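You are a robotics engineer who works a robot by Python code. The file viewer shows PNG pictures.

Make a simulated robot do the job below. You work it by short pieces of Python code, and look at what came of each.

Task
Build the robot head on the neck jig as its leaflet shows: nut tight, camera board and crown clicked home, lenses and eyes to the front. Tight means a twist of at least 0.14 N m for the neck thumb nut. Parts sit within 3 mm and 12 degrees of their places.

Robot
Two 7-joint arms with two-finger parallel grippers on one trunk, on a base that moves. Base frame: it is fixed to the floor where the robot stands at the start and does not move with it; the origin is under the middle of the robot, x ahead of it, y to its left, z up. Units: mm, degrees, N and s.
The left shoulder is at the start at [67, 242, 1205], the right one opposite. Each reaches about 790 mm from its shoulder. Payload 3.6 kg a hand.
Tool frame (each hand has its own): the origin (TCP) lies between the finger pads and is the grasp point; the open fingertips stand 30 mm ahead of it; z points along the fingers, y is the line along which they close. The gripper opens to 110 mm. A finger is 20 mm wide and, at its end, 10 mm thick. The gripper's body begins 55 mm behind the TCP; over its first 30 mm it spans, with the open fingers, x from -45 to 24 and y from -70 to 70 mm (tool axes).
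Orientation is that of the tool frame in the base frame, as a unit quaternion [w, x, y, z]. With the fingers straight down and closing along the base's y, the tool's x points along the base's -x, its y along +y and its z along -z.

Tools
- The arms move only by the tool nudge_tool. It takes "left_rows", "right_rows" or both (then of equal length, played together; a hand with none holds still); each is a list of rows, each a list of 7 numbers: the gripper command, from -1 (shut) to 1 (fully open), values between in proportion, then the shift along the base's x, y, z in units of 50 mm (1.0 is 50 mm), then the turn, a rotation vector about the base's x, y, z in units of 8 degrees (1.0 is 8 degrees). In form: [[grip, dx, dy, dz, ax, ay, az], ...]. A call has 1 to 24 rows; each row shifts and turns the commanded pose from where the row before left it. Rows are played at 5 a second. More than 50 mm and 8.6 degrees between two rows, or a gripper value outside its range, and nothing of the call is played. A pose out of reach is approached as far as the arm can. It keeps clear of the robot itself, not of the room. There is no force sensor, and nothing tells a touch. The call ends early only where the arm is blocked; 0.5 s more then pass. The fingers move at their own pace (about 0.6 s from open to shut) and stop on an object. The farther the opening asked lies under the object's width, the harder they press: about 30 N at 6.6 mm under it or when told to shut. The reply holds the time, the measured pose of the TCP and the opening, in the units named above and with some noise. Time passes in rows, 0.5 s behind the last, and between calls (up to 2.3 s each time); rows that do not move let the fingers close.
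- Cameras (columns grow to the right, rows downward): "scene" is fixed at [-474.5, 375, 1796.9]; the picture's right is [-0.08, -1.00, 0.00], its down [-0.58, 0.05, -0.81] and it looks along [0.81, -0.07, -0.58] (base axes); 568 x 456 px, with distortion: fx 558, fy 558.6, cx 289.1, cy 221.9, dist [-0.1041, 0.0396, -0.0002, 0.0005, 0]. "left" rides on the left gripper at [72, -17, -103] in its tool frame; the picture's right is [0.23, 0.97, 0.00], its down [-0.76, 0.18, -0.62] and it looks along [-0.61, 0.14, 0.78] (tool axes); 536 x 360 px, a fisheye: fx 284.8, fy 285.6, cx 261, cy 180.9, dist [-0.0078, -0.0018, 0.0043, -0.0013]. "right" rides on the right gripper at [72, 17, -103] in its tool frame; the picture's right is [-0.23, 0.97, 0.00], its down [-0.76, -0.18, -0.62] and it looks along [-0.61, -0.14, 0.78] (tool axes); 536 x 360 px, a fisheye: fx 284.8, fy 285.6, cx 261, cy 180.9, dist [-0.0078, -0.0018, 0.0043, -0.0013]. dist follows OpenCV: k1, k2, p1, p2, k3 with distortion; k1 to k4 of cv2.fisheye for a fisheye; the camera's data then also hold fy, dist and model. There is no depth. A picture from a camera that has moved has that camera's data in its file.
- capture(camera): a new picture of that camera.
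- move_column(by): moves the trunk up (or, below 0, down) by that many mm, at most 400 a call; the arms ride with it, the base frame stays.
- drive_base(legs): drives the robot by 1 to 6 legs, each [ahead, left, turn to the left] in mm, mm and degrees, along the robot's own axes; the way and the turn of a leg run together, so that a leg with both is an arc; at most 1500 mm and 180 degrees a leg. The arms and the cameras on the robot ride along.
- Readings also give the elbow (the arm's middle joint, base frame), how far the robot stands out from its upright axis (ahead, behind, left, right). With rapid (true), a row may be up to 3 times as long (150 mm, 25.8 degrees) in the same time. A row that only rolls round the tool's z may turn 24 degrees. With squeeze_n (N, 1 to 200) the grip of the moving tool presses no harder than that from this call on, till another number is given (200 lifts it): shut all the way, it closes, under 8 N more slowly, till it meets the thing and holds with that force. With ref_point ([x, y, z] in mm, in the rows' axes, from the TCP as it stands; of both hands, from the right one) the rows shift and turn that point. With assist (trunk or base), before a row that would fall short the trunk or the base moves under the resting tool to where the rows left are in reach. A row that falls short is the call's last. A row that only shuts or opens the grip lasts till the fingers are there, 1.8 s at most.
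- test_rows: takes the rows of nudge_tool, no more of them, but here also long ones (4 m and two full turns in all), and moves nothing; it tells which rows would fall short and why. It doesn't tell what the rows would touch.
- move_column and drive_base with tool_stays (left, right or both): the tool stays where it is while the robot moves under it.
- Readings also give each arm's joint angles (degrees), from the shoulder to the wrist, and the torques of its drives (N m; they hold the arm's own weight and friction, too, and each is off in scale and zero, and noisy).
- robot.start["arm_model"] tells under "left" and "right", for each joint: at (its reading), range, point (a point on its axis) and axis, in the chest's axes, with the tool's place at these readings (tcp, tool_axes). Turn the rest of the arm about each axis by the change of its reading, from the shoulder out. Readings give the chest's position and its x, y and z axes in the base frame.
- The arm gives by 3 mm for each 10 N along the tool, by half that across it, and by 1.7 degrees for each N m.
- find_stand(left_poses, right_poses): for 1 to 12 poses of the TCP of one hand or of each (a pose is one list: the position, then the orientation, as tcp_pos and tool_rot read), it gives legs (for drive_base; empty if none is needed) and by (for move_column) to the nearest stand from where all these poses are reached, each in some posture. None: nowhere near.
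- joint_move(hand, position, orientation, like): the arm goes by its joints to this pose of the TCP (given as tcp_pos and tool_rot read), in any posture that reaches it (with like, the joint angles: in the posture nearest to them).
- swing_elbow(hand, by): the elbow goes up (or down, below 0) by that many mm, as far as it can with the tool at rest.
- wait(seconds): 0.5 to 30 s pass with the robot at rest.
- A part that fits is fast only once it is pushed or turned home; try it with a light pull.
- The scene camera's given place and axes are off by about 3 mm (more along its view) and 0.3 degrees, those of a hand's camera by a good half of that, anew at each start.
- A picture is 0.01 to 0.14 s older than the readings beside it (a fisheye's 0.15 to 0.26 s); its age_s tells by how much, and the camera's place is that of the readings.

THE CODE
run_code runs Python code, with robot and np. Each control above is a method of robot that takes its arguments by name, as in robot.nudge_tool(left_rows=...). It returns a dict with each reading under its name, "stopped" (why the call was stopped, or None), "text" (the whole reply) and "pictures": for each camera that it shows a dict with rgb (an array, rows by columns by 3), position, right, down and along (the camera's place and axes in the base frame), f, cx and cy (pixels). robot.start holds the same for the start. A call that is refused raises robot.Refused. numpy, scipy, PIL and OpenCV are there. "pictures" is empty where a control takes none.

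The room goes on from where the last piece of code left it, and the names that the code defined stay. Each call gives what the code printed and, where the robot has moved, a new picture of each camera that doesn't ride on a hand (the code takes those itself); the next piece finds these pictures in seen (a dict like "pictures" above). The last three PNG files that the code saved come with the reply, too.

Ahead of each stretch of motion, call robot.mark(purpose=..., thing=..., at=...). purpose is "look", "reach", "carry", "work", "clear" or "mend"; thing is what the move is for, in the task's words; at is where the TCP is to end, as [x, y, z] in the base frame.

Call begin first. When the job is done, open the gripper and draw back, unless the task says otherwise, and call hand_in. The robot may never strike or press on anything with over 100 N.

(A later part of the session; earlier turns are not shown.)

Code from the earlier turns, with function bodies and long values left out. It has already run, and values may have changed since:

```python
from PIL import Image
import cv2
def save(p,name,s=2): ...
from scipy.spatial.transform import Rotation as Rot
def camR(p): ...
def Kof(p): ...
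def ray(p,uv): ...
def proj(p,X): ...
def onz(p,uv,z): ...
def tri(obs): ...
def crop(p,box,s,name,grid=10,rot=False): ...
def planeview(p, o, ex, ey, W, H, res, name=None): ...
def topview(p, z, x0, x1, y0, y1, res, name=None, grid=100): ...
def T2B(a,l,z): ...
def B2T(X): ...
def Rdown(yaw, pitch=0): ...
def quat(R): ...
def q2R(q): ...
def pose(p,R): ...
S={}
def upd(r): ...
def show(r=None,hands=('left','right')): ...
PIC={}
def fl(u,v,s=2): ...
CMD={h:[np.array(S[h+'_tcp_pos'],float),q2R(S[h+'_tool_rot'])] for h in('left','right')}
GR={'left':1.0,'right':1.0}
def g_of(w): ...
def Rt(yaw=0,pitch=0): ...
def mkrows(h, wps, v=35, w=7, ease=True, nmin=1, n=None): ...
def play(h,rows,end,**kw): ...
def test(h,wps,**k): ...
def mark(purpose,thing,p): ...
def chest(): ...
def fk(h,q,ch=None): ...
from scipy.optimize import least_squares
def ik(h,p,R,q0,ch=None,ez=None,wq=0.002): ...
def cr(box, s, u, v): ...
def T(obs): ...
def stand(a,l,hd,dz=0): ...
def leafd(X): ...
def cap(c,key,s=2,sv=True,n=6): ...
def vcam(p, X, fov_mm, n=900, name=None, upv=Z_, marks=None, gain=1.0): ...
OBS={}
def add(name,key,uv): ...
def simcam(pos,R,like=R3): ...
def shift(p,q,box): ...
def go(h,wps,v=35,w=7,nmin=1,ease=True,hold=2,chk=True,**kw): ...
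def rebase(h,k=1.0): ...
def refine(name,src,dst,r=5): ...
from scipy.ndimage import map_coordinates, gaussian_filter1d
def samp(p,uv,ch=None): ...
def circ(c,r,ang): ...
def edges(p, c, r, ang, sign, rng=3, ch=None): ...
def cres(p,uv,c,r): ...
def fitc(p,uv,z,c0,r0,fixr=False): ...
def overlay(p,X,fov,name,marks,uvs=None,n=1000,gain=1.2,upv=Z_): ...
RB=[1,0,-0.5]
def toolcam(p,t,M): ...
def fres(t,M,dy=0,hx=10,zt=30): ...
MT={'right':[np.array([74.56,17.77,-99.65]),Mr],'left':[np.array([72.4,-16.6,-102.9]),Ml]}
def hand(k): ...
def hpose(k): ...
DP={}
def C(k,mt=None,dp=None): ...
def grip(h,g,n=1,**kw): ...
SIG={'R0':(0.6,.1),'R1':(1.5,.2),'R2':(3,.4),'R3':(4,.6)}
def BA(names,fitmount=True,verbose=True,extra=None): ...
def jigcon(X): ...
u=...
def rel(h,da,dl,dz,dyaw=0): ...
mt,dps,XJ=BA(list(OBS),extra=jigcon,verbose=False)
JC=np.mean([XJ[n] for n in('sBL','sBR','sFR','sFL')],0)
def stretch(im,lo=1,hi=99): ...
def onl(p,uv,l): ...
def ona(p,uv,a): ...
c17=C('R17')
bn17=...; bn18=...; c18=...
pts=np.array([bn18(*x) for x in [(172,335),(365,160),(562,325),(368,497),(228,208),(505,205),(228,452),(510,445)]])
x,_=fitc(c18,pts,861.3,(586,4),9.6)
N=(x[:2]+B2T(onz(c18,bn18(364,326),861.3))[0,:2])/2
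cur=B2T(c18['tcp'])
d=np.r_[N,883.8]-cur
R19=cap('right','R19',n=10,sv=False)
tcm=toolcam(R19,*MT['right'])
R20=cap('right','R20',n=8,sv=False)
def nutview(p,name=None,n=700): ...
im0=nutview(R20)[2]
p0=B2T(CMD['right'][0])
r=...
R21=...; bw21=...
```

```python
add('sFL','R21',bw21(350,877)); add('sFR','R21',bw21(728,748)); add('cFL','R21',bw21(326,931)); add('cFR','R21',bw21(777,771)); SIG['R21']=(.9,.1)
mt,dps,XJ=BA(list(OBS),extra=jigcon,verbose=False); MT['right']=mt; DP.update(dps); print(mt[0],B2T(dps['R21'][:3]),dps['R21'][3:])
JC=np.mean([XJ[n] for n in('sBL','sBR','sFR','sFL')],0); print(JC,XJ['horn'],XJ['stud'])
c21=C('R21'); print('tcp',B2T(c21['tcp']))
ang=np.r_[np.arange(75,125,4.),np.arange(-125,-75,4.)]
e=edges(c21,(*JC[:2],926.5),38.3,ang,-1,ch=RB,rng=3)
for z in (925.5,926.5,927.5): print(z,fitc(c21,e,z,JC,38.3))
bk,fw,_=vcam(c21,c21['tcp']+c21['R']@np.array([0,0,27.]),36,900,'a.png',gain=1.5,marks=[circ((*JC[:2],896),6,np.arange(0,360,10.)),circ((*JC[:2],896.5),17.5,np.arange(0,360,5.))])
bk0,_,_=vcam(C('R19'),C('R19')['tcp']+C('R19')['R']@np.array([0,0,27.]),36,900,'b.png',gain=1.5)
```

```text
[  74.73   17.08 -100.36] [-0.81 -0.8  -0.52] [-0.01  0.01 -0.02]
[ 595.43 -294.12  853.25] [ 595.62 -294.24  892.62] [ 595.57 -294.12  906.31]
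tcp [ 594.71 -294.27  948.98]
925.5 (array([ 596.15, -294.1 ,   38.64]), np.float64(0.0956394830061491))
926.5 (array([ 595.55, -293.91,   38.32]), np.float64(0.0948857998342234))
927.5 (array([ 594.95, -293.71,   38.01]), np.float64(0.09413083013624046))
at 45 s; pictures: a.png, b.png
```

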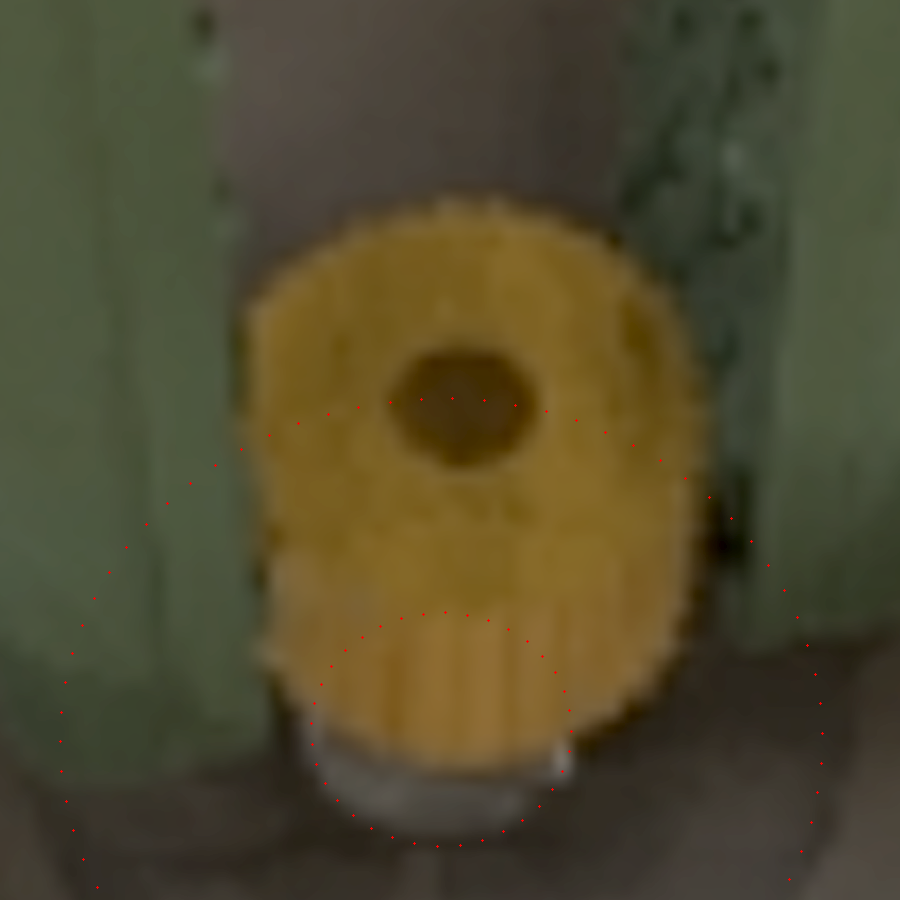

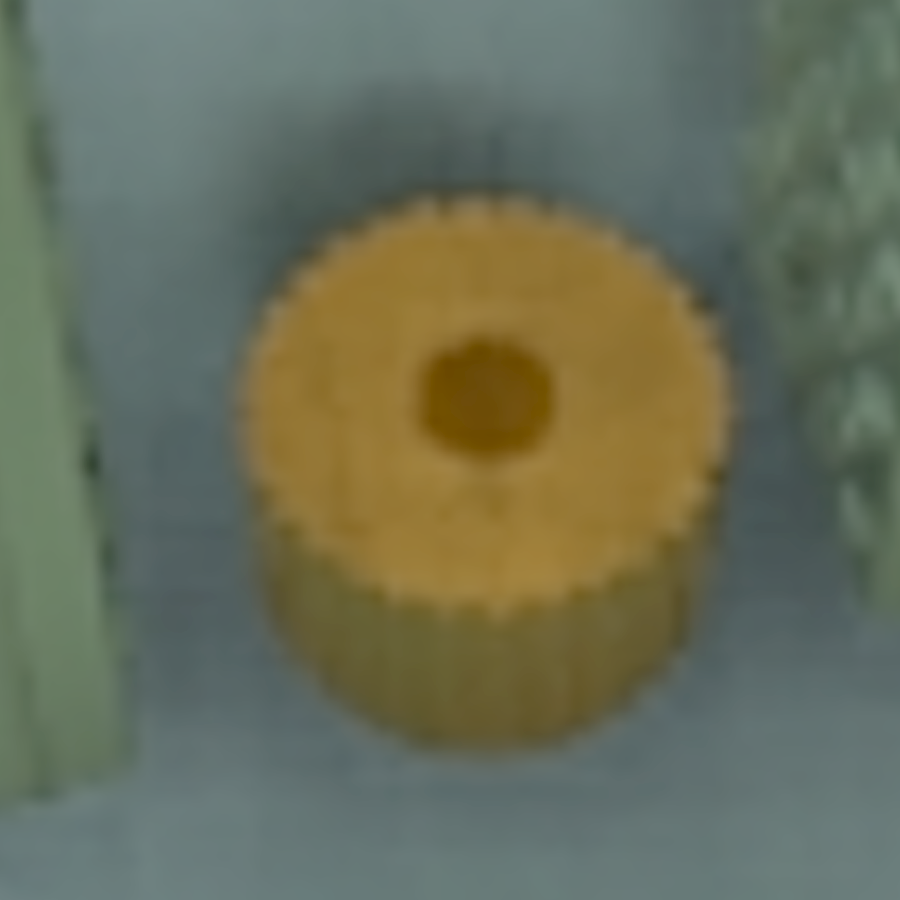

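```python
for zt in (21.5,22.3,23.1):
    X=B2T(onz(c21,bk(465,405),c21['tcp'][2]-zt))[0]; print(zt,X,c21['R'].T@(T2B(*X)-c21['tcp']))
X=B2T(onz(c21,bk(465,405),c21['tcp'][2]-22.3))[0]
AX=np.array([595.55,-294.1]); d=AX-X[:2]; print(d)
NUTUV=bk(465,405)
def tau(h='right'): return np.array(S[h+'_joint torques'])
r=go('right',[rel('right',d[0],d[1],-4),rel('right',d[0],d[1],-9.5)],v=3)
R22=cap('right','R22',n=10,sv=False); c22=C('R22')
print(shift(R21,R22,(246,132,272,160)))
bw22,fw22=overlay(c22,T2B(*JC[:2],910),120,'b.png',[T2B(*XJ[n]) for n in XJ]+[circ((*JC[:2],926.5),38.3,np.arange(0,360,3.))],gain=1.4);
nutview(R22,'a.png');
```

```text
21.5 [ 593.25 -294.46  927.48] [ 1.38 -0.28 21.5 ]
22.3 [ 593.72 -294.62  926.68] [ 0.9 -0.4 22.3]
23.1 [ 594.19 -294.77  925.88] [ 0.42 -0.51 23.1 ]
[1.83 0.52]
right T [ 596.1 -294.1  940.5] rot [-0.3 -0.  -5.1] w 17.7 elbowT [ 366. -455. 1191.] q [99.4, 116.3, -107.4, 133.9, -130.3, 94.9, -162.7] tau [-0.2, 0.42, 5.5, 1.71, 0.44, 0.47, -0.05]
t 46.6 base [133.9, 167.0, 57.9] chestT [ 251.   73. 1204.]
 err T [-1.08 -0.38  0.  ] 7 rows
(array([0.02, 0.05], dtype=float32), 0.9928280910741352)
at 47 s; pictures: scene, b.png, a.png
```

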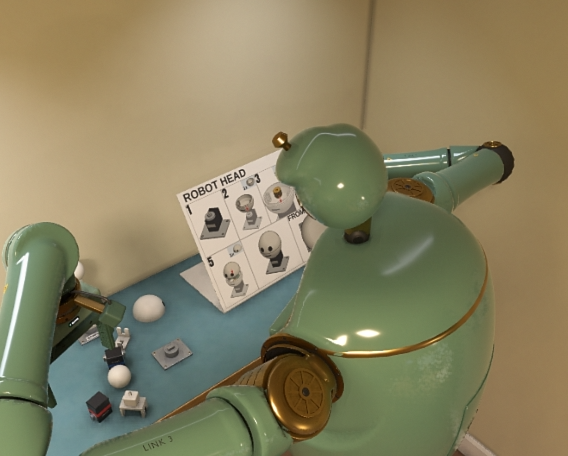

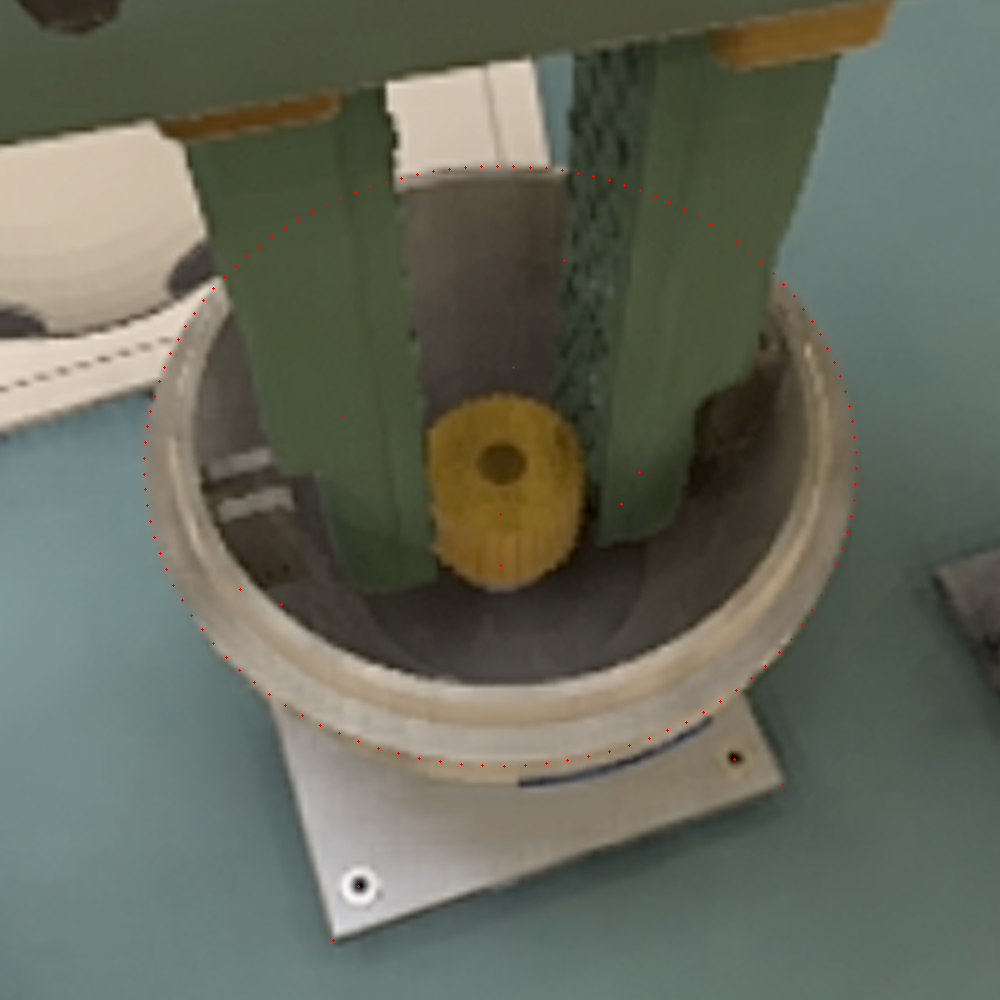

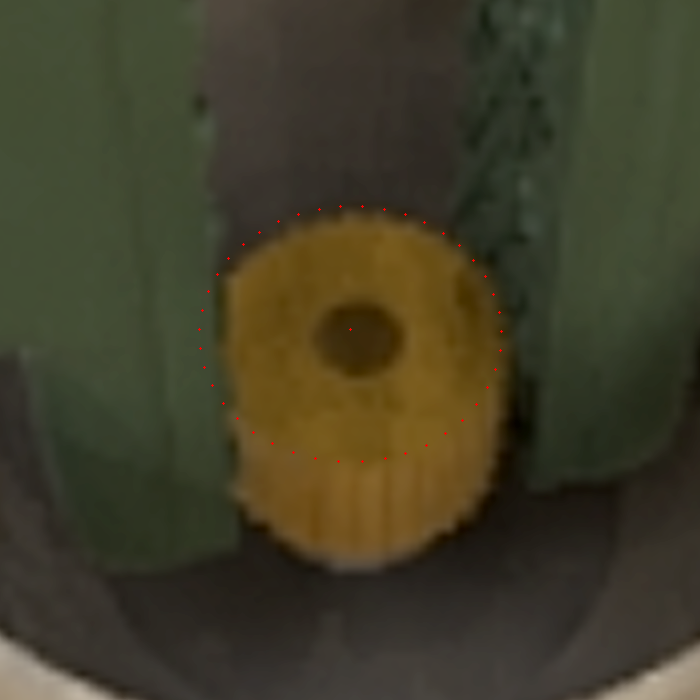

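```python
def jac(h,q,pt_tool=(0,0,0)):
    p,R,_=fk(h,q); P=p+R@np.array(pt_tool,float); J=np.zeros((6,7))
    for i in range(7):
        qq=np.array(q,float); qq[i]+=0.01; p2,R2,_=fk(h,qq)
        J[:3,i]=B2T((p2+R2@np.array(pt_tool,float)-P)/np.radians(.01)/1000); J[3:,i]=B2T(Rot.from_matrix(R2@R.T).as_rotvec()/np.radians(.01))
    return J
SDT=np.array([.35,.45,.3,.35,.06,.06,.05])
def force(t0,pt=(0,0,33),h='right',t=None):
    # external force on the tool (table axes), from the change of the drive torques
    J=jac(h,S[h+'_joint angles'],pt); dt=(tau(h) if t is None else t)-t0; A=-J[:3].T/SDT[:,None]
    F=np.linalg.lstsq(A,dt/SDT,rcond=None)[0]; return F,np.sqrt(np.diag(np.linalg.inv(A.T@A))),(A@F*SDT-dt)
T0=np.array([1.21,-0.35,6.32,0.73,-0.01,-0.04,0.0])
print(force(T0))
add('sFL','R22',bw22(359,886)); add('sFR','R22',bw22(735,758)); add('cFL','R22',bw22(334,940)); add('cFR','R22',bw22(783,783)); SIG['R22']=(.9,.1)
def handfix(k,verbose=True,sp=.9,sr=.08):
    names=[n for n in OBS if k in OBS[n]]
    def f(d): return np.r_[d[:3]/sp,d[3:]/sr,((proj(C(k,None,d),[T2B(*XJ[n]) for n in names])-np.array([OBS[n][k] for n in names]))/.25).ravel()]
    s=least_squares(f,np.zeros(6)); DP[k]=s.x
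    if verbose: print(k,'dp',B2T(s.x[:3]),s.x[3:],'tcp',B2T(C(k)['tcp']))
handfix('R22')
```

```text
(array([ 2.88, -0.29,  0.67]), array([0.27, 0.36, 1.11]), array([ 0.55, -0.39, -0.19, -0.5 ,  0.01,  0.02,  0.05]))
R22 dp [ 0.01  0.13 -0.13] [ 0.01  0.   -0.02] tcp [ 596.26 -293.79  940.66]
at 47 s; pictures: none, as the robot has not moved
```

```python
def snap(key,view=True):
    p=cap('right',key,n=8,sv=False); c=C(key)
    for n in ('sBL','sBR','sFL','sFR'):
        uv=proj(c,T2B(*XJ[n]))[0]
        if not(4<uv[0]<531 and 4<uv[1]<355): continue
        u=finddot(p,uv)
        if u is not None: add(n,key,u)
    if any(key in OBS[n] for n in OBS): handfix(key)
    return C(key)
def finddot(p,uv,r=4):
    g=p['rgb'].astype(float).mean(2); x,y=int(round(uv[0])),int(round(uv[1]))
    if x-r-3<0 or y-r-3<0 or x+r+4>536 or y+r+4>360: return None
    sub=g[y-r:y+r+1,x-r:x+r+1]; dog=cv2.GaussianBlur(g,(0,0),0.7)-cv2.GaussianBlur(g,(0,0),2.0); s=dog[y-r:y+r+1,x-r:x+r+1]; j,i=np.unravel_index(s.argmin(),s.shape); x,y=x-r+i,y-r+j
    ring=[g[y+int(round(2.3*np.sin(t))),x+int(round(2.3*np.cos(t)))] for t in np.arange(0,6.28,.785)]
    if min(ring)<g[y,x]*1.3+8: return None
    w=np.clip(np.median(ring)-g[y-1:y+2,x-1:x+2],0,None); yy,xx=np.mgrid[y-1:y+2,x-1:x+2]
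    return np.array([(w*xx).sum(),(w*yy).sum()])/w.sum()
for k in ('R21','R22','R16','R9'):
    print(k,[(n,None if (u:=finddot(PIC[k],proj(C(k),T2B(*XJ[n]))[0])) is None else (u-OBS[n][k] if k in OBS[n] else 'new')) for n in ('sBL','sBR','sFL','sFR')])
mark('work','neck thumb nut',T2B(*AX,932))
r=go('right',[rel('right',0.5,0,-2.5)],v=2)
print(force(T0)); c23=snap('R23'); print(shift(R21,PIC['R23'],(246,132,272,160))); nutview(PIC['R23'],'a.png');
```

```text
R21 [('sBL', None), ('sBR', None), ('sFL', array([-0.01,  0.14])), ('sFR', array([-0.24,  0.29]))]
R22 [('sBL', None), ('sBR', None), ('sFL', array([0.02, 0.49])), ('sFR', array([ 0.06, -0.05]))]
R16 [('sBL', None), ('sBR', array([0.1 , 0.05])), ('sFL', None), ('sFR', array([0.18, 0.01]))]
R9 [('sBL', None), ('sBR', array([-0.03,  0.15])), ('sFL', None), ('sFR', array([-0.15,  0.25]))]
right T [ 596.6 -294.1  938.5] rot [-0.1  0.  -5.2] w 17.7 elbowT [ 364. -457. 1190.] q [99.4, 116.2, -107.8, 133.5, -130.2, 94.5, -162.6] tau [0.12, 0.86, 5.69, 1.21, 0.08, 0.44, -0.05]
t 47.5 base [133.9, 167.0, 57.9] chestT [ 251.   73. 1204.]
 err T [-1.08 -0.37  0.5 ] 4 rows
(array([2.34, 1.37, 0.12]), array([0.27, 0.36, 1.1 ]), array([ 0.27, -0.53, -0.05, -0.56,  0.02,  0.02,  0.05]))
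R23 dp [-0.09 -0.43 -0.45] [-0. -0. -0.] tcp [ 596.56 -293.9   938.36]
(array([-0.05,  0.25], dtype=float32), 0.9675936004747171)
at 48 s; pictures: scene, a.png
```

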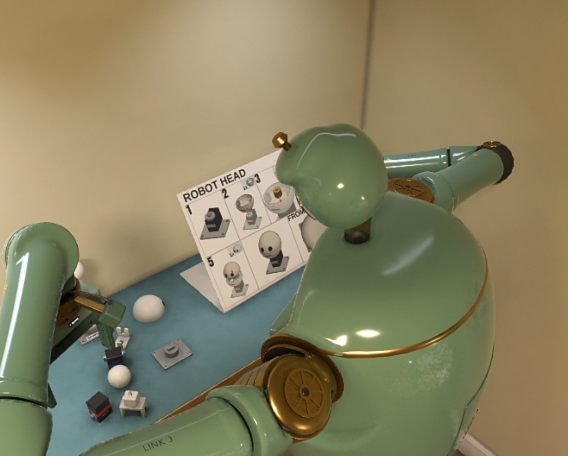

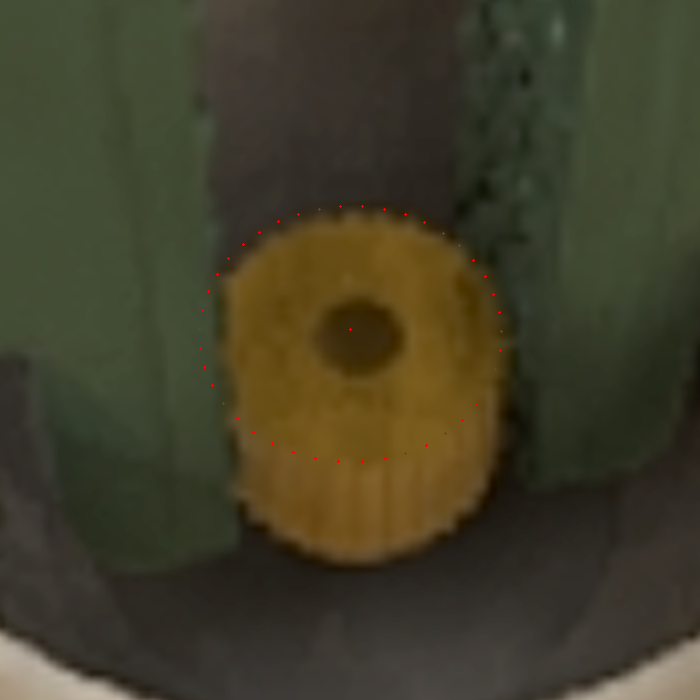

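```python
r=go('right',[rel('right',0.4,0.2,-3)],v=2)
print(force(T0)); c24=snap('R24'); print(shift(R21,PIC['R24'],(246,132,272,160))); nutview(PIC['R24'],'a.png');
```

```text
right T [ 597.4 -293.9  936.9] rot [-0.1  0.  -5.2] w 17.7 elbowT [ 365. -457. 1190.] q [99.3, 116.0, -108.1, 133.3, -130.1, 94.0, -162.4] tau [-1.06, 0.89, 4.41, 0.76, -0.08, 0.23, -0.03]
t 48.6 base [133.9, 167.0, 57.8] chestT [ 250.   73. 1204.]
 err T [-0.73 -0.37  1.9 ] 5 rows
(array([1.28, 1.42, 7.11]), array([0.27, 0.36, 1.1 ]), array([ 0.59, -0.67, -0.2 , -0.65,  0.01,  0.03,  0.03]))
R24 dp [-0.46  0.14  0.2 ] [ 0.    0.01 -0.03] tcp [ 596.67 -293.93  937.12]
(array([-0.08, -0.07], dtype=float32), 0.9916064485817987)
at 49 s; pictures: scene, a.png
```

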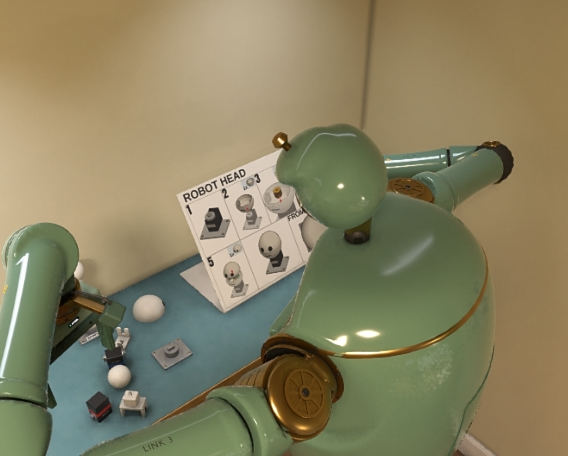

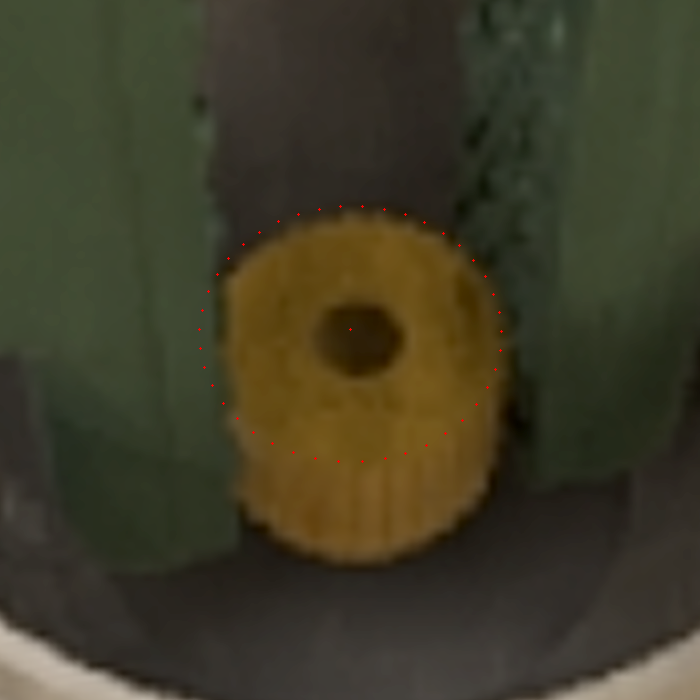

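```python
OFF=CMD['right'][1].T@T2B(-1.0,0,0)   # nut axis from the TCP, tool axes
def twist(deg,dz=0,step=15,hold=2,shift_=(0,0),g=None,**kw):
    # deg>0: clockwise from above, about the nut's axis
    h='right'; n=int(np.ceil(abs(deg)/step)); p0,R0_=CMD[h]; ax=p0+R0_@OFF; rows=[]; pp=p0; g=GR[h] if g is None else g
    for i in range(1,n+1):
        R=Rot.from_euler('z',-deg*i/n,degrees=True).as_matrix()@R0_; p=ax+T2B(shift_[0],shift_[1],dz)*i/n-R@OFF
        rows.append([g]+list(map(float,(p-pp)/50))+[0,0,float(-deg/n/8)]); pp=p
    rows+=[[g,0,0,0,0,0,0]]*hold
    t=robot.test_rows(right_rows=rows[:24])['text']
    if 'every row' not in t: print('NOT MOVED',t); return None
    try: r=play(h,rows,(p,R,g),**kw)
    except robot.Refused as e:
        print('refused:',e); r=play(h,rows,(p,R,g),rapid=True,**kw)
    show(r,(h,)); return r
r=twist(120,-0.3)
print(force(T0)); c25=snap('R25'); nutview(PIC['R25'],'a.png');
bw25,fw25=overlay(c25,T2B(*JC[:2],910),120,'b.png',[T2B(*XJ[n]) for n in XJ]+[circ((*JC[:2],926.5),38.3,np.arange(0,360,3.))],gain=1.4);
```

```text
right T [ 595.4 -296.   936.9] rot [  -0.3    0.1 -125.2] w 17.7 elbowT [ 352. -452. 1149.] q [114.3, 119.7, -116.5, 134.0, -137.6, 105.9, -49.8] tau [1.0, -3.97, 5.66, 1.57, -0.22, -0.59, 0.0]
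t 50.8 base [133.9, 167.0, 57.9] chestT [ 250.   73. 1201.]
(array([-2.97, -1.65,  4.16]), array([0.29, 0.38, 1.08]), array([ 0.54,  3.12,  0.32, -1.  ,  0.08, -0.05, -0.  ]))
R25 dp [-0.42  0.33 -0.77] [-0.    0.01  0.1 ] tcp [ 594.78 -295.34  936.47]
at 51 s; pictures: scene, a.png, b.png
```

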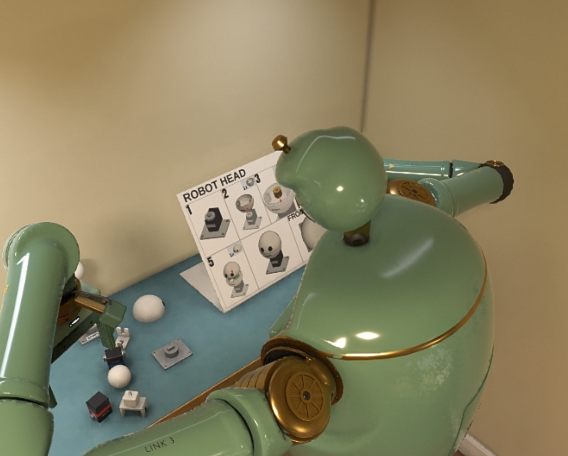

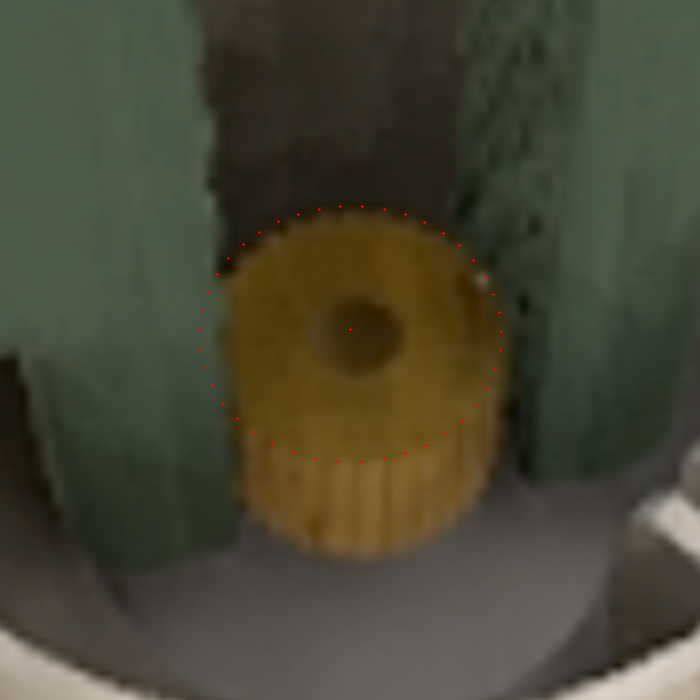

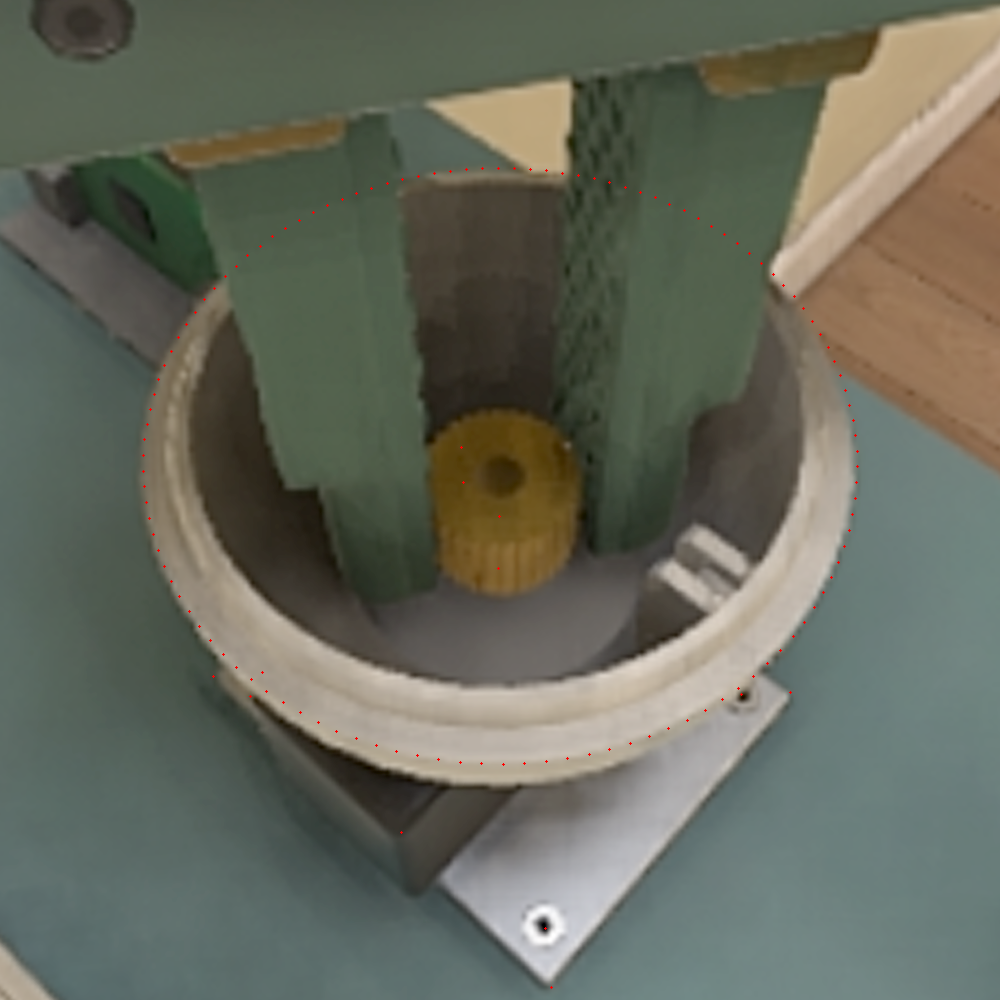

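```python
r=twist(210,-0.7,step=18)
print(force(T0)); c26=snap('R26'); nutview(PIC['R26'],'a.png');
bw26,fw26=overlay(c26,T2B(*JC[:2],910),120,'b.png',[T2B(*XJ[n]) for n in XJ]+[circ((*JC[:2],926.5),38.3,np.arange(0,360,3.))],gain=1.4);
print(r['text'])
```

```text
right T [ 596.4 -292.6  936. ] rot [ 0.1  0.1 25.4] w 17.7 elbowT [ 351. -447. 1124.] q [122.5, 121.7, -120.9, 134.0, -142.3, 112.4, 155.5] tau [-1.28, -3.96, 5.41, 1.07, -0.33, 0.02, -0.08]
t 53.6 base [133.9, 166.9, 57.8] chestT [ 251.   74. 1199.]
(array([0.2 , 1.62, 3.52]), array([0.3 , 0.39, 1.07]), array([ 1.69,  4.14,  0.14, -1.03,  0.06, -0.02,  0.08]))
R26 dp [-0.55 -1.89  0.14] [-0.06 -0.03  0.16] tcp [ 596.11 -294.16  935.7 ]
t: 53.6
left_tcp_pos: [67.6, 636.1, 1184.9]
left_tool_rot: [0.0, -0.483, 0.875, 0.0]
left_grip_width: 110.2
left_joint angles: [141.5, 66.8, -104.6, 120.5, 165.0, -130.3, 102.1]
left_joint torques: [8.79, -3.68, 5.21, -4.2, 0.1, -0.05, -0.17]
left_elbow: [-206.6, 595.9, 1293.3]
right_tcp_pos: [654.9, 111.6, 936.0]
right_tool_rot: [-0.001, -0.509, 0.861, 0.001]
right_grip_width: 17.7
right_joint angles: [122.5, 121.7, -120.9, 134.0, -142.3, 112.4, 155.5]
right_joint torques: [-1.28, -3.96, 5.41, 1.07, -0.33, 0.02, -0.08]
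right_elbow: [546.6, -157.3, 1123.8]
right joints allow a turn about the tool's z of: [30.0, -350.0]
trunk travel left (down, up): [-314.0, 449.0]
robot x, y, heading: [133.9, 166.9, 57.8]
stands out: [417.0, 322.0, 587.0, 587.0]
chest position: [160.7, 207.0, 1198.8]
chest axes: [[0.5272, 0.8387, -0.1367], [-0.8466, 0.5322, -0.0006], [0.0722, 0.116, 0.9906]]
at 54 s; pictures: scene, a.png, b.png
```

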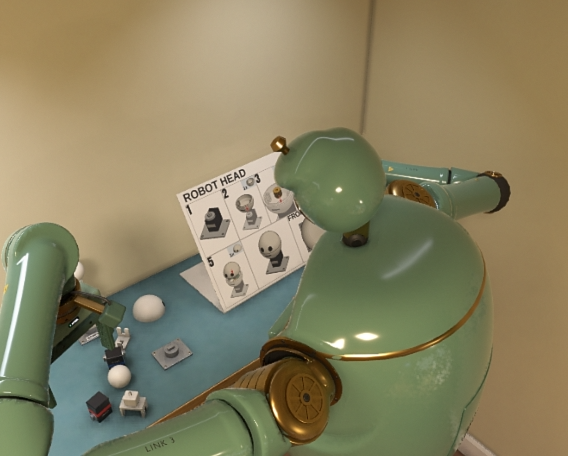

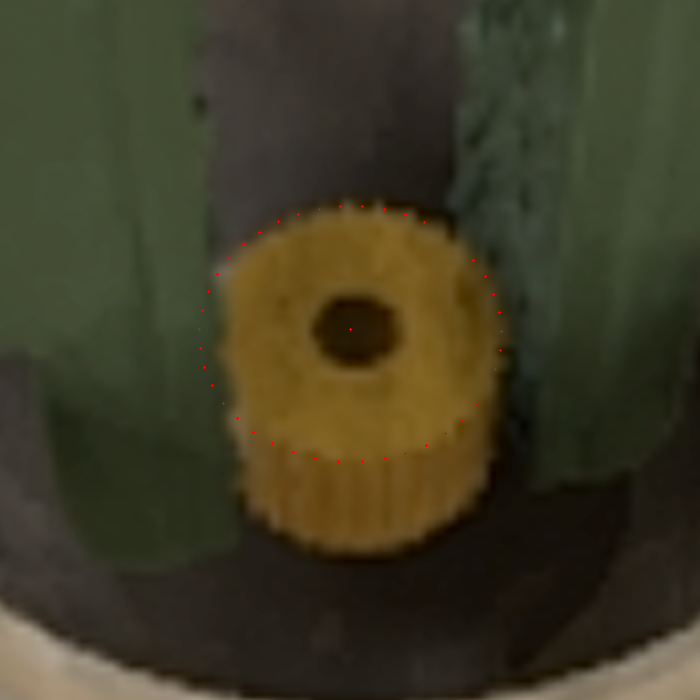

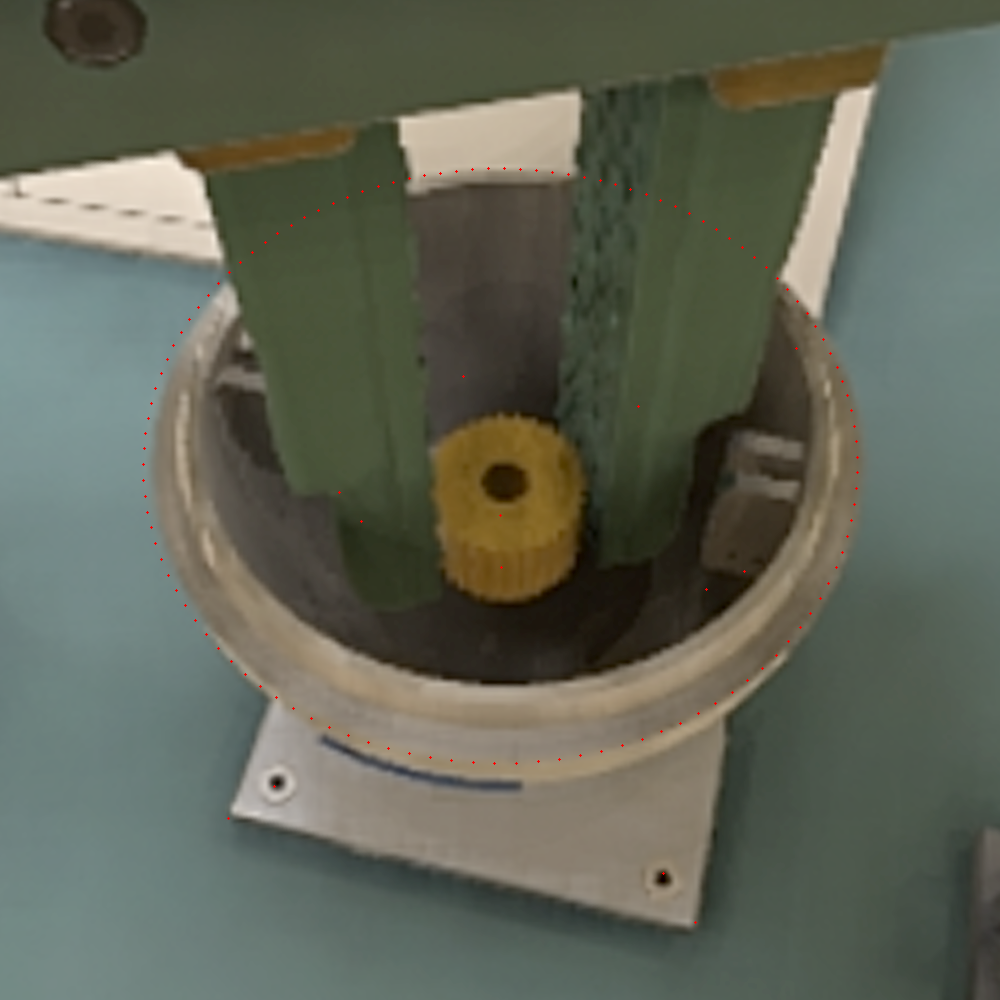

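```python
def holeuv(p,uv0):
    g=p['rgb'].astype(float)[...,0]; uv=np.array(uv0,float)
    for _ in range(4):
        yy,xx=np.mgrid[-8:8.01,-8:8.01]; 
        u=np.stack([uv[0]+xx,uv[1]+yy],-1); v=map_coordinates(g,[u[...,1],u[...,0]],order=1); rr=np.hypot(xx,yy)
        ring=np.median(v[(rr>6.5)&(rr<8)]); dark=np.median(v[rr<2.5]); w=np.clip((ring-v)/(ring-dark),0,1)*(rr<7); w=np.clip((w-.25)/.5,0,1)
        uv=uv+np.array([(w*xx).sum(),(w*yy).sum()])/w.sum()
    return uv
def lipedges(k,r=33.3,z=931):
    c=C(k); o=B2T(c['position']); a0=np.degrees(np.arctan2(o[1]-AX[1],o[0]-AX[0])); ang=a0+np.arange(-85,86,4.)
    return edges(c,(*AX,z),r,ang,+1,rng=3),a0
for k in ('R16','R21','R22','R25','R26'):
    e,a0=lipedges(k)
    print(k,round(a0),[np.round(fitc(C(k),e,z,AX,33.3)[0],2).tolist() for z in (930,931,932)],fitc(C(k),e,931,AX,33.3)[1])
```

```text
R16 -102 [[595.64, -293.77, 32.49], [595.48, -294.53, 32.16], [595.31, -295.29, 31.83]] 0.04225432001950935
R21 162 [[596.04, -294.03, 32.54], [595.42, -293.83, 32.27], [594.8, -293.63, 31.99]] 0.07019558622305055
R22 161 [[596.33, -294.16, 32.67], [595.67, -293.94, 32.37], [595.01, -293.72, 32.08]] 0.059448012686956986
R25 42 [[595.47, -294.62, 32.45], [596.0, -294.15, 32.14], [596.53, -293.67, 31.84]] 0.04189564251453959
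R26 -167 [[597.5, -294.33, 33.9], [596.78, -294.49, 33.58], [596.07, -294.64, 33.26]] 0.21104177952935288
at 54 s; pictures: none, as the robot has not moved
```

```python
def lipfit(k,r=32.25,z=931):
    c=C(k); o=B2T(c['position']); a0=np.degrees(np.arctan2(o[1]-AX[1],o[0]-AX[0])); ang=a0+np.arange(-85,86,4.)
    e=edges(c,(*AX,z),r,ang,+1,rng=3); x,_=fitc(c,e,z,AX,r,fixr=True)
    e=edges(c,(*x[:2],z),r,ang,+1,rng=1.2); x,er=fitc(c,e,z,AX,r,fixr=True); x2,_=fitc(c,e,z,AX,r)
    return x[:2],er,x2[2]
def nutz(k,uv0=None):
    c=C(k); ctr,er,rr=lipfit(k); uv=holeuv(PIC[k],NUTUV if uv0 is None else uv0); o=B2T(c['position']); d=B2T(ray(c,uv))[0]
    s=((ctr-o[:2])@d[:2])/(d[:2]@d[:2]); X=o+s*d
    print(k,'lip',ctr,round(er,2),round(rr,2),'uv',uv,'nut top z',round(X[2],2),'miss',X[:2]-ctr,'nut in tool',c['R'].T@(T2B(*ctr,X[2])-c['tcp'])); return X[2]
for k in ('R22','R23','R24','R25','R26'): nutz(k)
```

```text
R22 lip [ 595.54 -293.92] 0.05 32.2 uv [259.53 147.58] nut top z 918.28 miss [-0.07 -0.21] nut in tool [ 0.71 -0.14 22.38]
R23 lip [ 595.52 -293.71] 0.05 32.12 uv [259.45 147.75] nut top z 916.73 miss [-0.14 -0.41] nut in tool [ 1.03  0.12 21.63]
R24 lip [ 595.54 -293.99] 0.05 32.15 uv [259.4 147.5] nut top z 915.25 miss [-0.05 -0.16] nut in tool [ 1.1  -0.16 21.87]
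R25 lip [ 595.91 -294.24] 0.07 32.09 uv [259.22 148.29] nut top z 916.37 miss [-0.41  0.47] nut in tool [ 1.63  0.34 20.09]
R26 lip [ 595.36 -294.84] 0.06 32.02 uv [259.95 148.5 ] nut top z 914.51 miss [-0.05  0.22] nut in tool [ 0.96 -0.31 21.19]
at 54 s; pictures: none, as the robot has not moved
```

```python
def nutz(k,uv0=None,pr=True):
    c=C(k); ctr,er,rr=lipfit(k); o=B2T(c['position']); a0=np.degrees(np.arctan2(o[1]-AX[1],o[0]-AX[0])); ang=a0+np.arange(-88,89,2.)
    e=edges(c,(*ctr,931),32.2,ang,+1,rng=1.2); x,er=fitc(c,e,931,ctr,32.2); ctr=x[:2]
    uv=holeuv(PIC[k],NUTUV if uv0 is None else uv0); d=B2T(ray(c,uv))[0]
    s=((ctr-o[:2])@d[:2])/(d[:2]@d[:2]); X=o+s*d; z=931+(X[2]-931)*32.15/x[2]
    if pr: print(k,'lip',x,round(er,2),'uv',uv,'nut top z',round(z,2),'miss',X[:2]-ctr,'nut in tool',c['R'].T@(T2B(*ctr,X[2])-c['tcp']))
    return z
for k in ('R22','R23','R24','R25','R26'): nutz(k)
```

```text
R22 lip [ 595.45 -293.89   32.18] 0.05 uv [259.53 147.58] nut top z 918.44 miss [-0.07 -0.21] nut in tool [ 0.81 -0.11 22.23]
R23 lip [ 595.37 -293.68   32.12] 0.06 uv [259.45 147.75] nut top z 916.96 miss [-0.13 -0.39] nut in tool [ 1.18  0.13 21.38]
R24 lip [ 595.47 -293.97   32.18] 0.05 uv [259.4 147.5] nut top z 915.38 miss [-0.05 -0.16] nut in tool [ 1.17 -0.14 21.75]
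R25 lip [ 596.05 -294.13   32.1 ] 0.06 uv [259.22 148.29] nut top z 916.63 miss [-0.41  0.47] nut in tool [ 1.8   0.38 19.81]
R26 lip [ 594.97 -294.94   31.92] 0.05 uv [259.95 148.5 ] nut top z 915.05 miss [-0.05  0.23] nut in tool [ 1.36 -0.24 20.53]
at 54 s; pictures: none, as the robot has not moved
```

```python
Tb=tau().copy()
r=go('right',[rel('right',0,0,3.2)],v=2)
print(force(Tb)); c27=snap('R27'); nutz('R27'); nutview(PIC['R27'],'a.png'); print('cmd',B2T(CMD['right'][0]))
```

```text
right T [ 596.4 -292.6  936.1] rot [ 0.3  0.  25.4] w 17.7 elbowT [ 350. -448. 1123.] q [122.4, 121.8, -120.6, 134.0, -142.1, 112.4, 155.4] tau [0.59, -4.93, 7.74, 0.71, -0.67, 0.17, -0.02]
t 54.7 base [133.9, 167.0, 57.9] chestT [ 253.   75. 1199.]
 err T [-1.52  0.41 -1.1 ] 5 rows
(array([  0.61,   2.46, -10.19]), array([0.3 , 0.39, 1.07]), array([-0.66,  0.36,  0.25,  0.56, -0.  , -0.03, -0.06]))
R27 dp [-0.37 -1.18 -0.14] [-0.01 -0.   -0.03] tcp [ 596.29 -293.47  935.52]
R27 lip [ 594.98 -294.15   31.87] 0.04 uv [259.97 148.52] nut top z 915.09 miss [-0.04  0.17] nut in tool [ 1.48 -0.13 20.29]
cmd [ 597.96 -292.98  937.2 ]
at 55 s; pictures: scene, a.png
```

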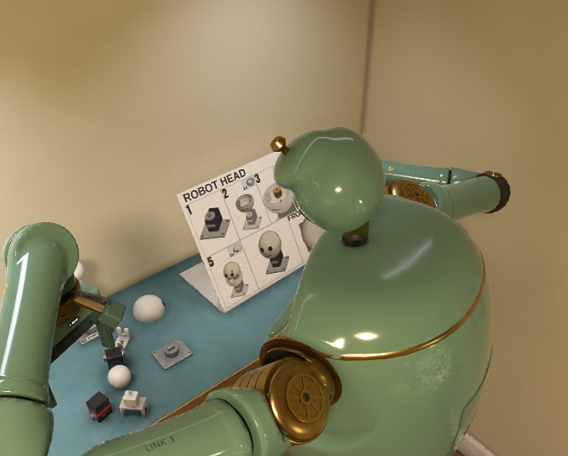

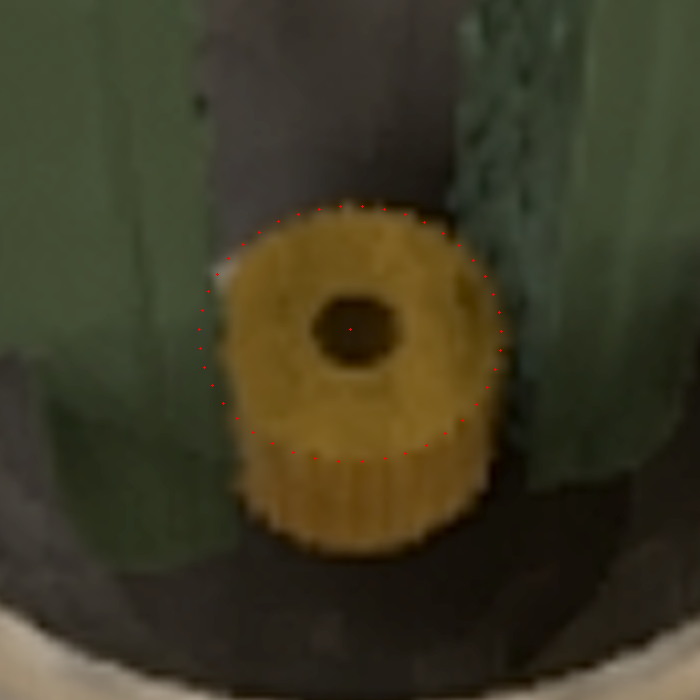

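```python
r=grip('right',g_of(22.3))
c28=snap('R28'); z28=nutz('R28'); nutview(PIC['R28'],'a.png'); print('cmd',B2T(CMD['right'][0])); T1=tau().copy()
```

```text
right T [ 597.8 -294.5  937. ] rot [ 0.1  0.2 25. ] w 20.3 elbowT [ 351. -446. 1125.] q [122.2, 121.6, -120.3, 134.0, -142.1, 112.7, 155.6] tau [0.89, -5.02, 6.02, 1.66, -0.02, -0.1, 0.0]
t 55.6 base [133.9, 166.9, 57.8] chestT [ 253.   75. 1199.]
R28 dp [-0.91 -0.79  0.71] [-0.02 -0.    0.04] tcp [ 596.33 -294.8   937.93]
R28 lip [ 596.2  -293.98   32.3 ] 0.05 uv [261.62 147.21] nut top z 914.01 miss [ 0.05 -0.23] nut in tool [-0.28  0.75 24.  ]
cmd [ 597.96 -292.98  937.2 ]
at 56 s; pictures: scene, a.png
```

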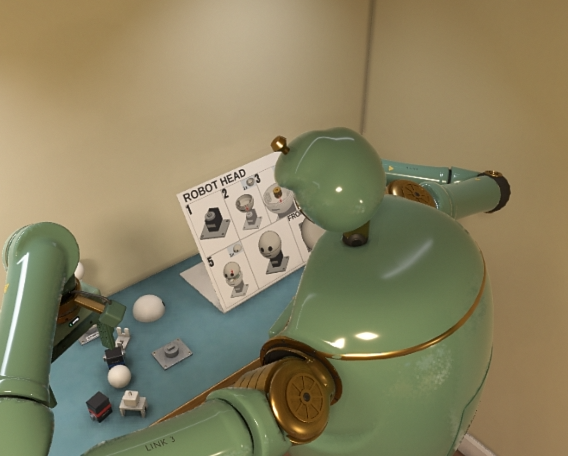

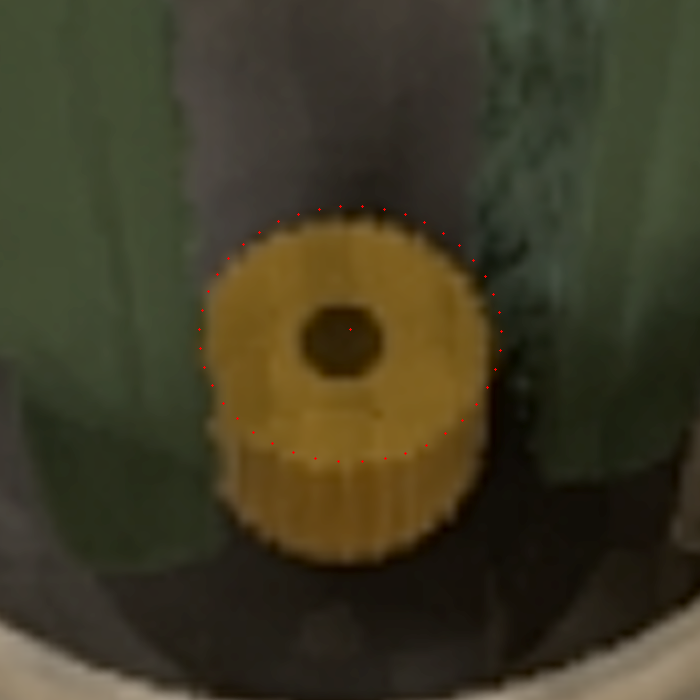

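```python
OFF=np.zeros(3)
r=go('right',[rel('right',-0.55,0.75,0)],v=2,hold=1)
c29=snap('R29'); z29=nutz('R29'); nutview(PIC['R29'],'a.png'); print('cmd',B2T(CMD['right'][0]))
```

```text
right T [ 597.7 -293.8  936.6] rot [ 0.1  0.2 25. ] w 22.1 elbowT [ 353. -447. 1123.] q [122.2, 121.5, -120.4, 134.1, -142.1, 112.6, 155.8] tau [0.61, -5.06, 6.42, 1.93, 0.02, 0.04, -0.06]
t 56.6 base [133.9, 167.0, 57.9] chestT [ 253.   75. 1199.]
 err T [ 0.24 -1.58 -0.6 ] 2 rows
R29 dp [-1.46  0.12  0.28] [-0.01  0.02 -0.01] tcp [ 595.58 -293.85  936.76]
R29 lip [ 595.36 -293.83   32.03] 0.09 uv [260.11 148.38] nut top z 914.23 miss [ 0.05 -0.24] nut in tool [ 0.13  0.06 22.47]
cmd [ 597.41 -292.23  937.2 ]
at 57 s; pictures: scene, a.png
```

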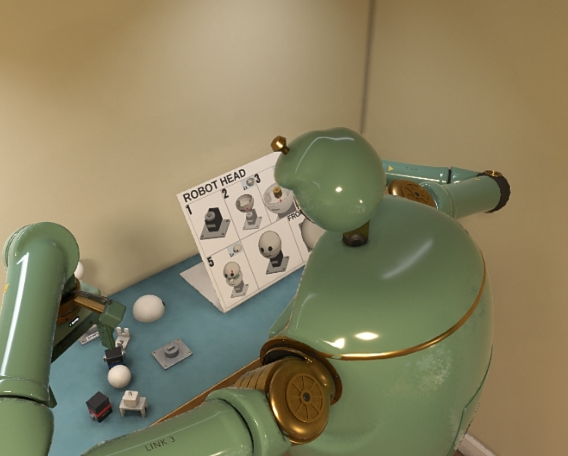

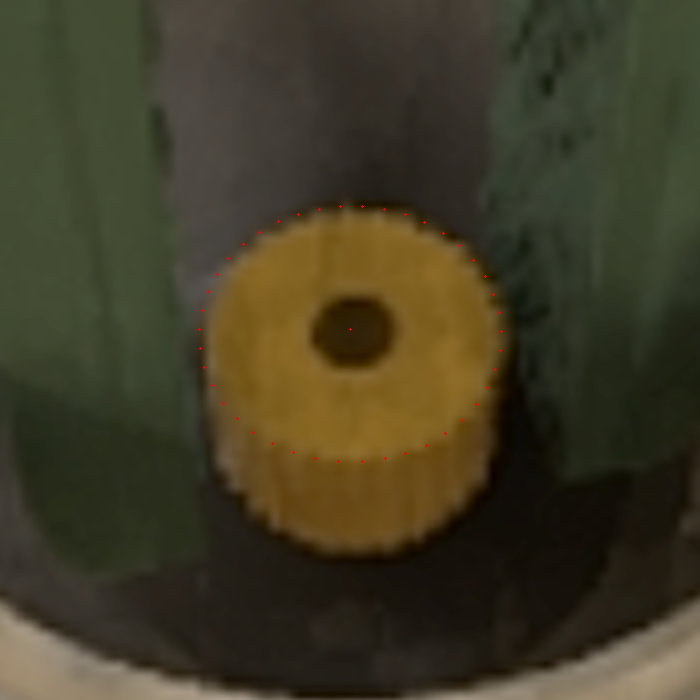

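```python
r=twist(-322,0,step=23.5,hold=2)
c30=snap('R30'); z30=nutz('R30'); im0=nutview(PIC['R30'])[2]; T1=tau().copy(); Image.fromarray(im0).save('a.png')
```

```text
right T [ 596.2 -293.3  937.2] rot [ -0.1   0.  -12.8] w 22.1 elbowT [ 388. -454. 1252.] q [68.6, 114.5, -86.3, 134.0, -119.7, 77.2, -145.3] tau [1.62, 5.85, 6.17, 0.46, 0.13, 0.05, 0.02]
t 59.9 base [133.9, 167.0, 57.8] chestT [ 251.   73. 1204.]
R30 dp [-0.62  0.89 -0.28] [ 0.05  0.05 -0.25] tcp [ 596.09 -291.98  936.91]
R30 lip [ 595.45 -292.91   32.24] 0.06 uv [257.71 149.62] nut top z 915.67 miss [-0.15 -0.3 ] nut in tool [ 0.38 -1.03 21.28]
at 60 s; pictures: scene, a.png
```

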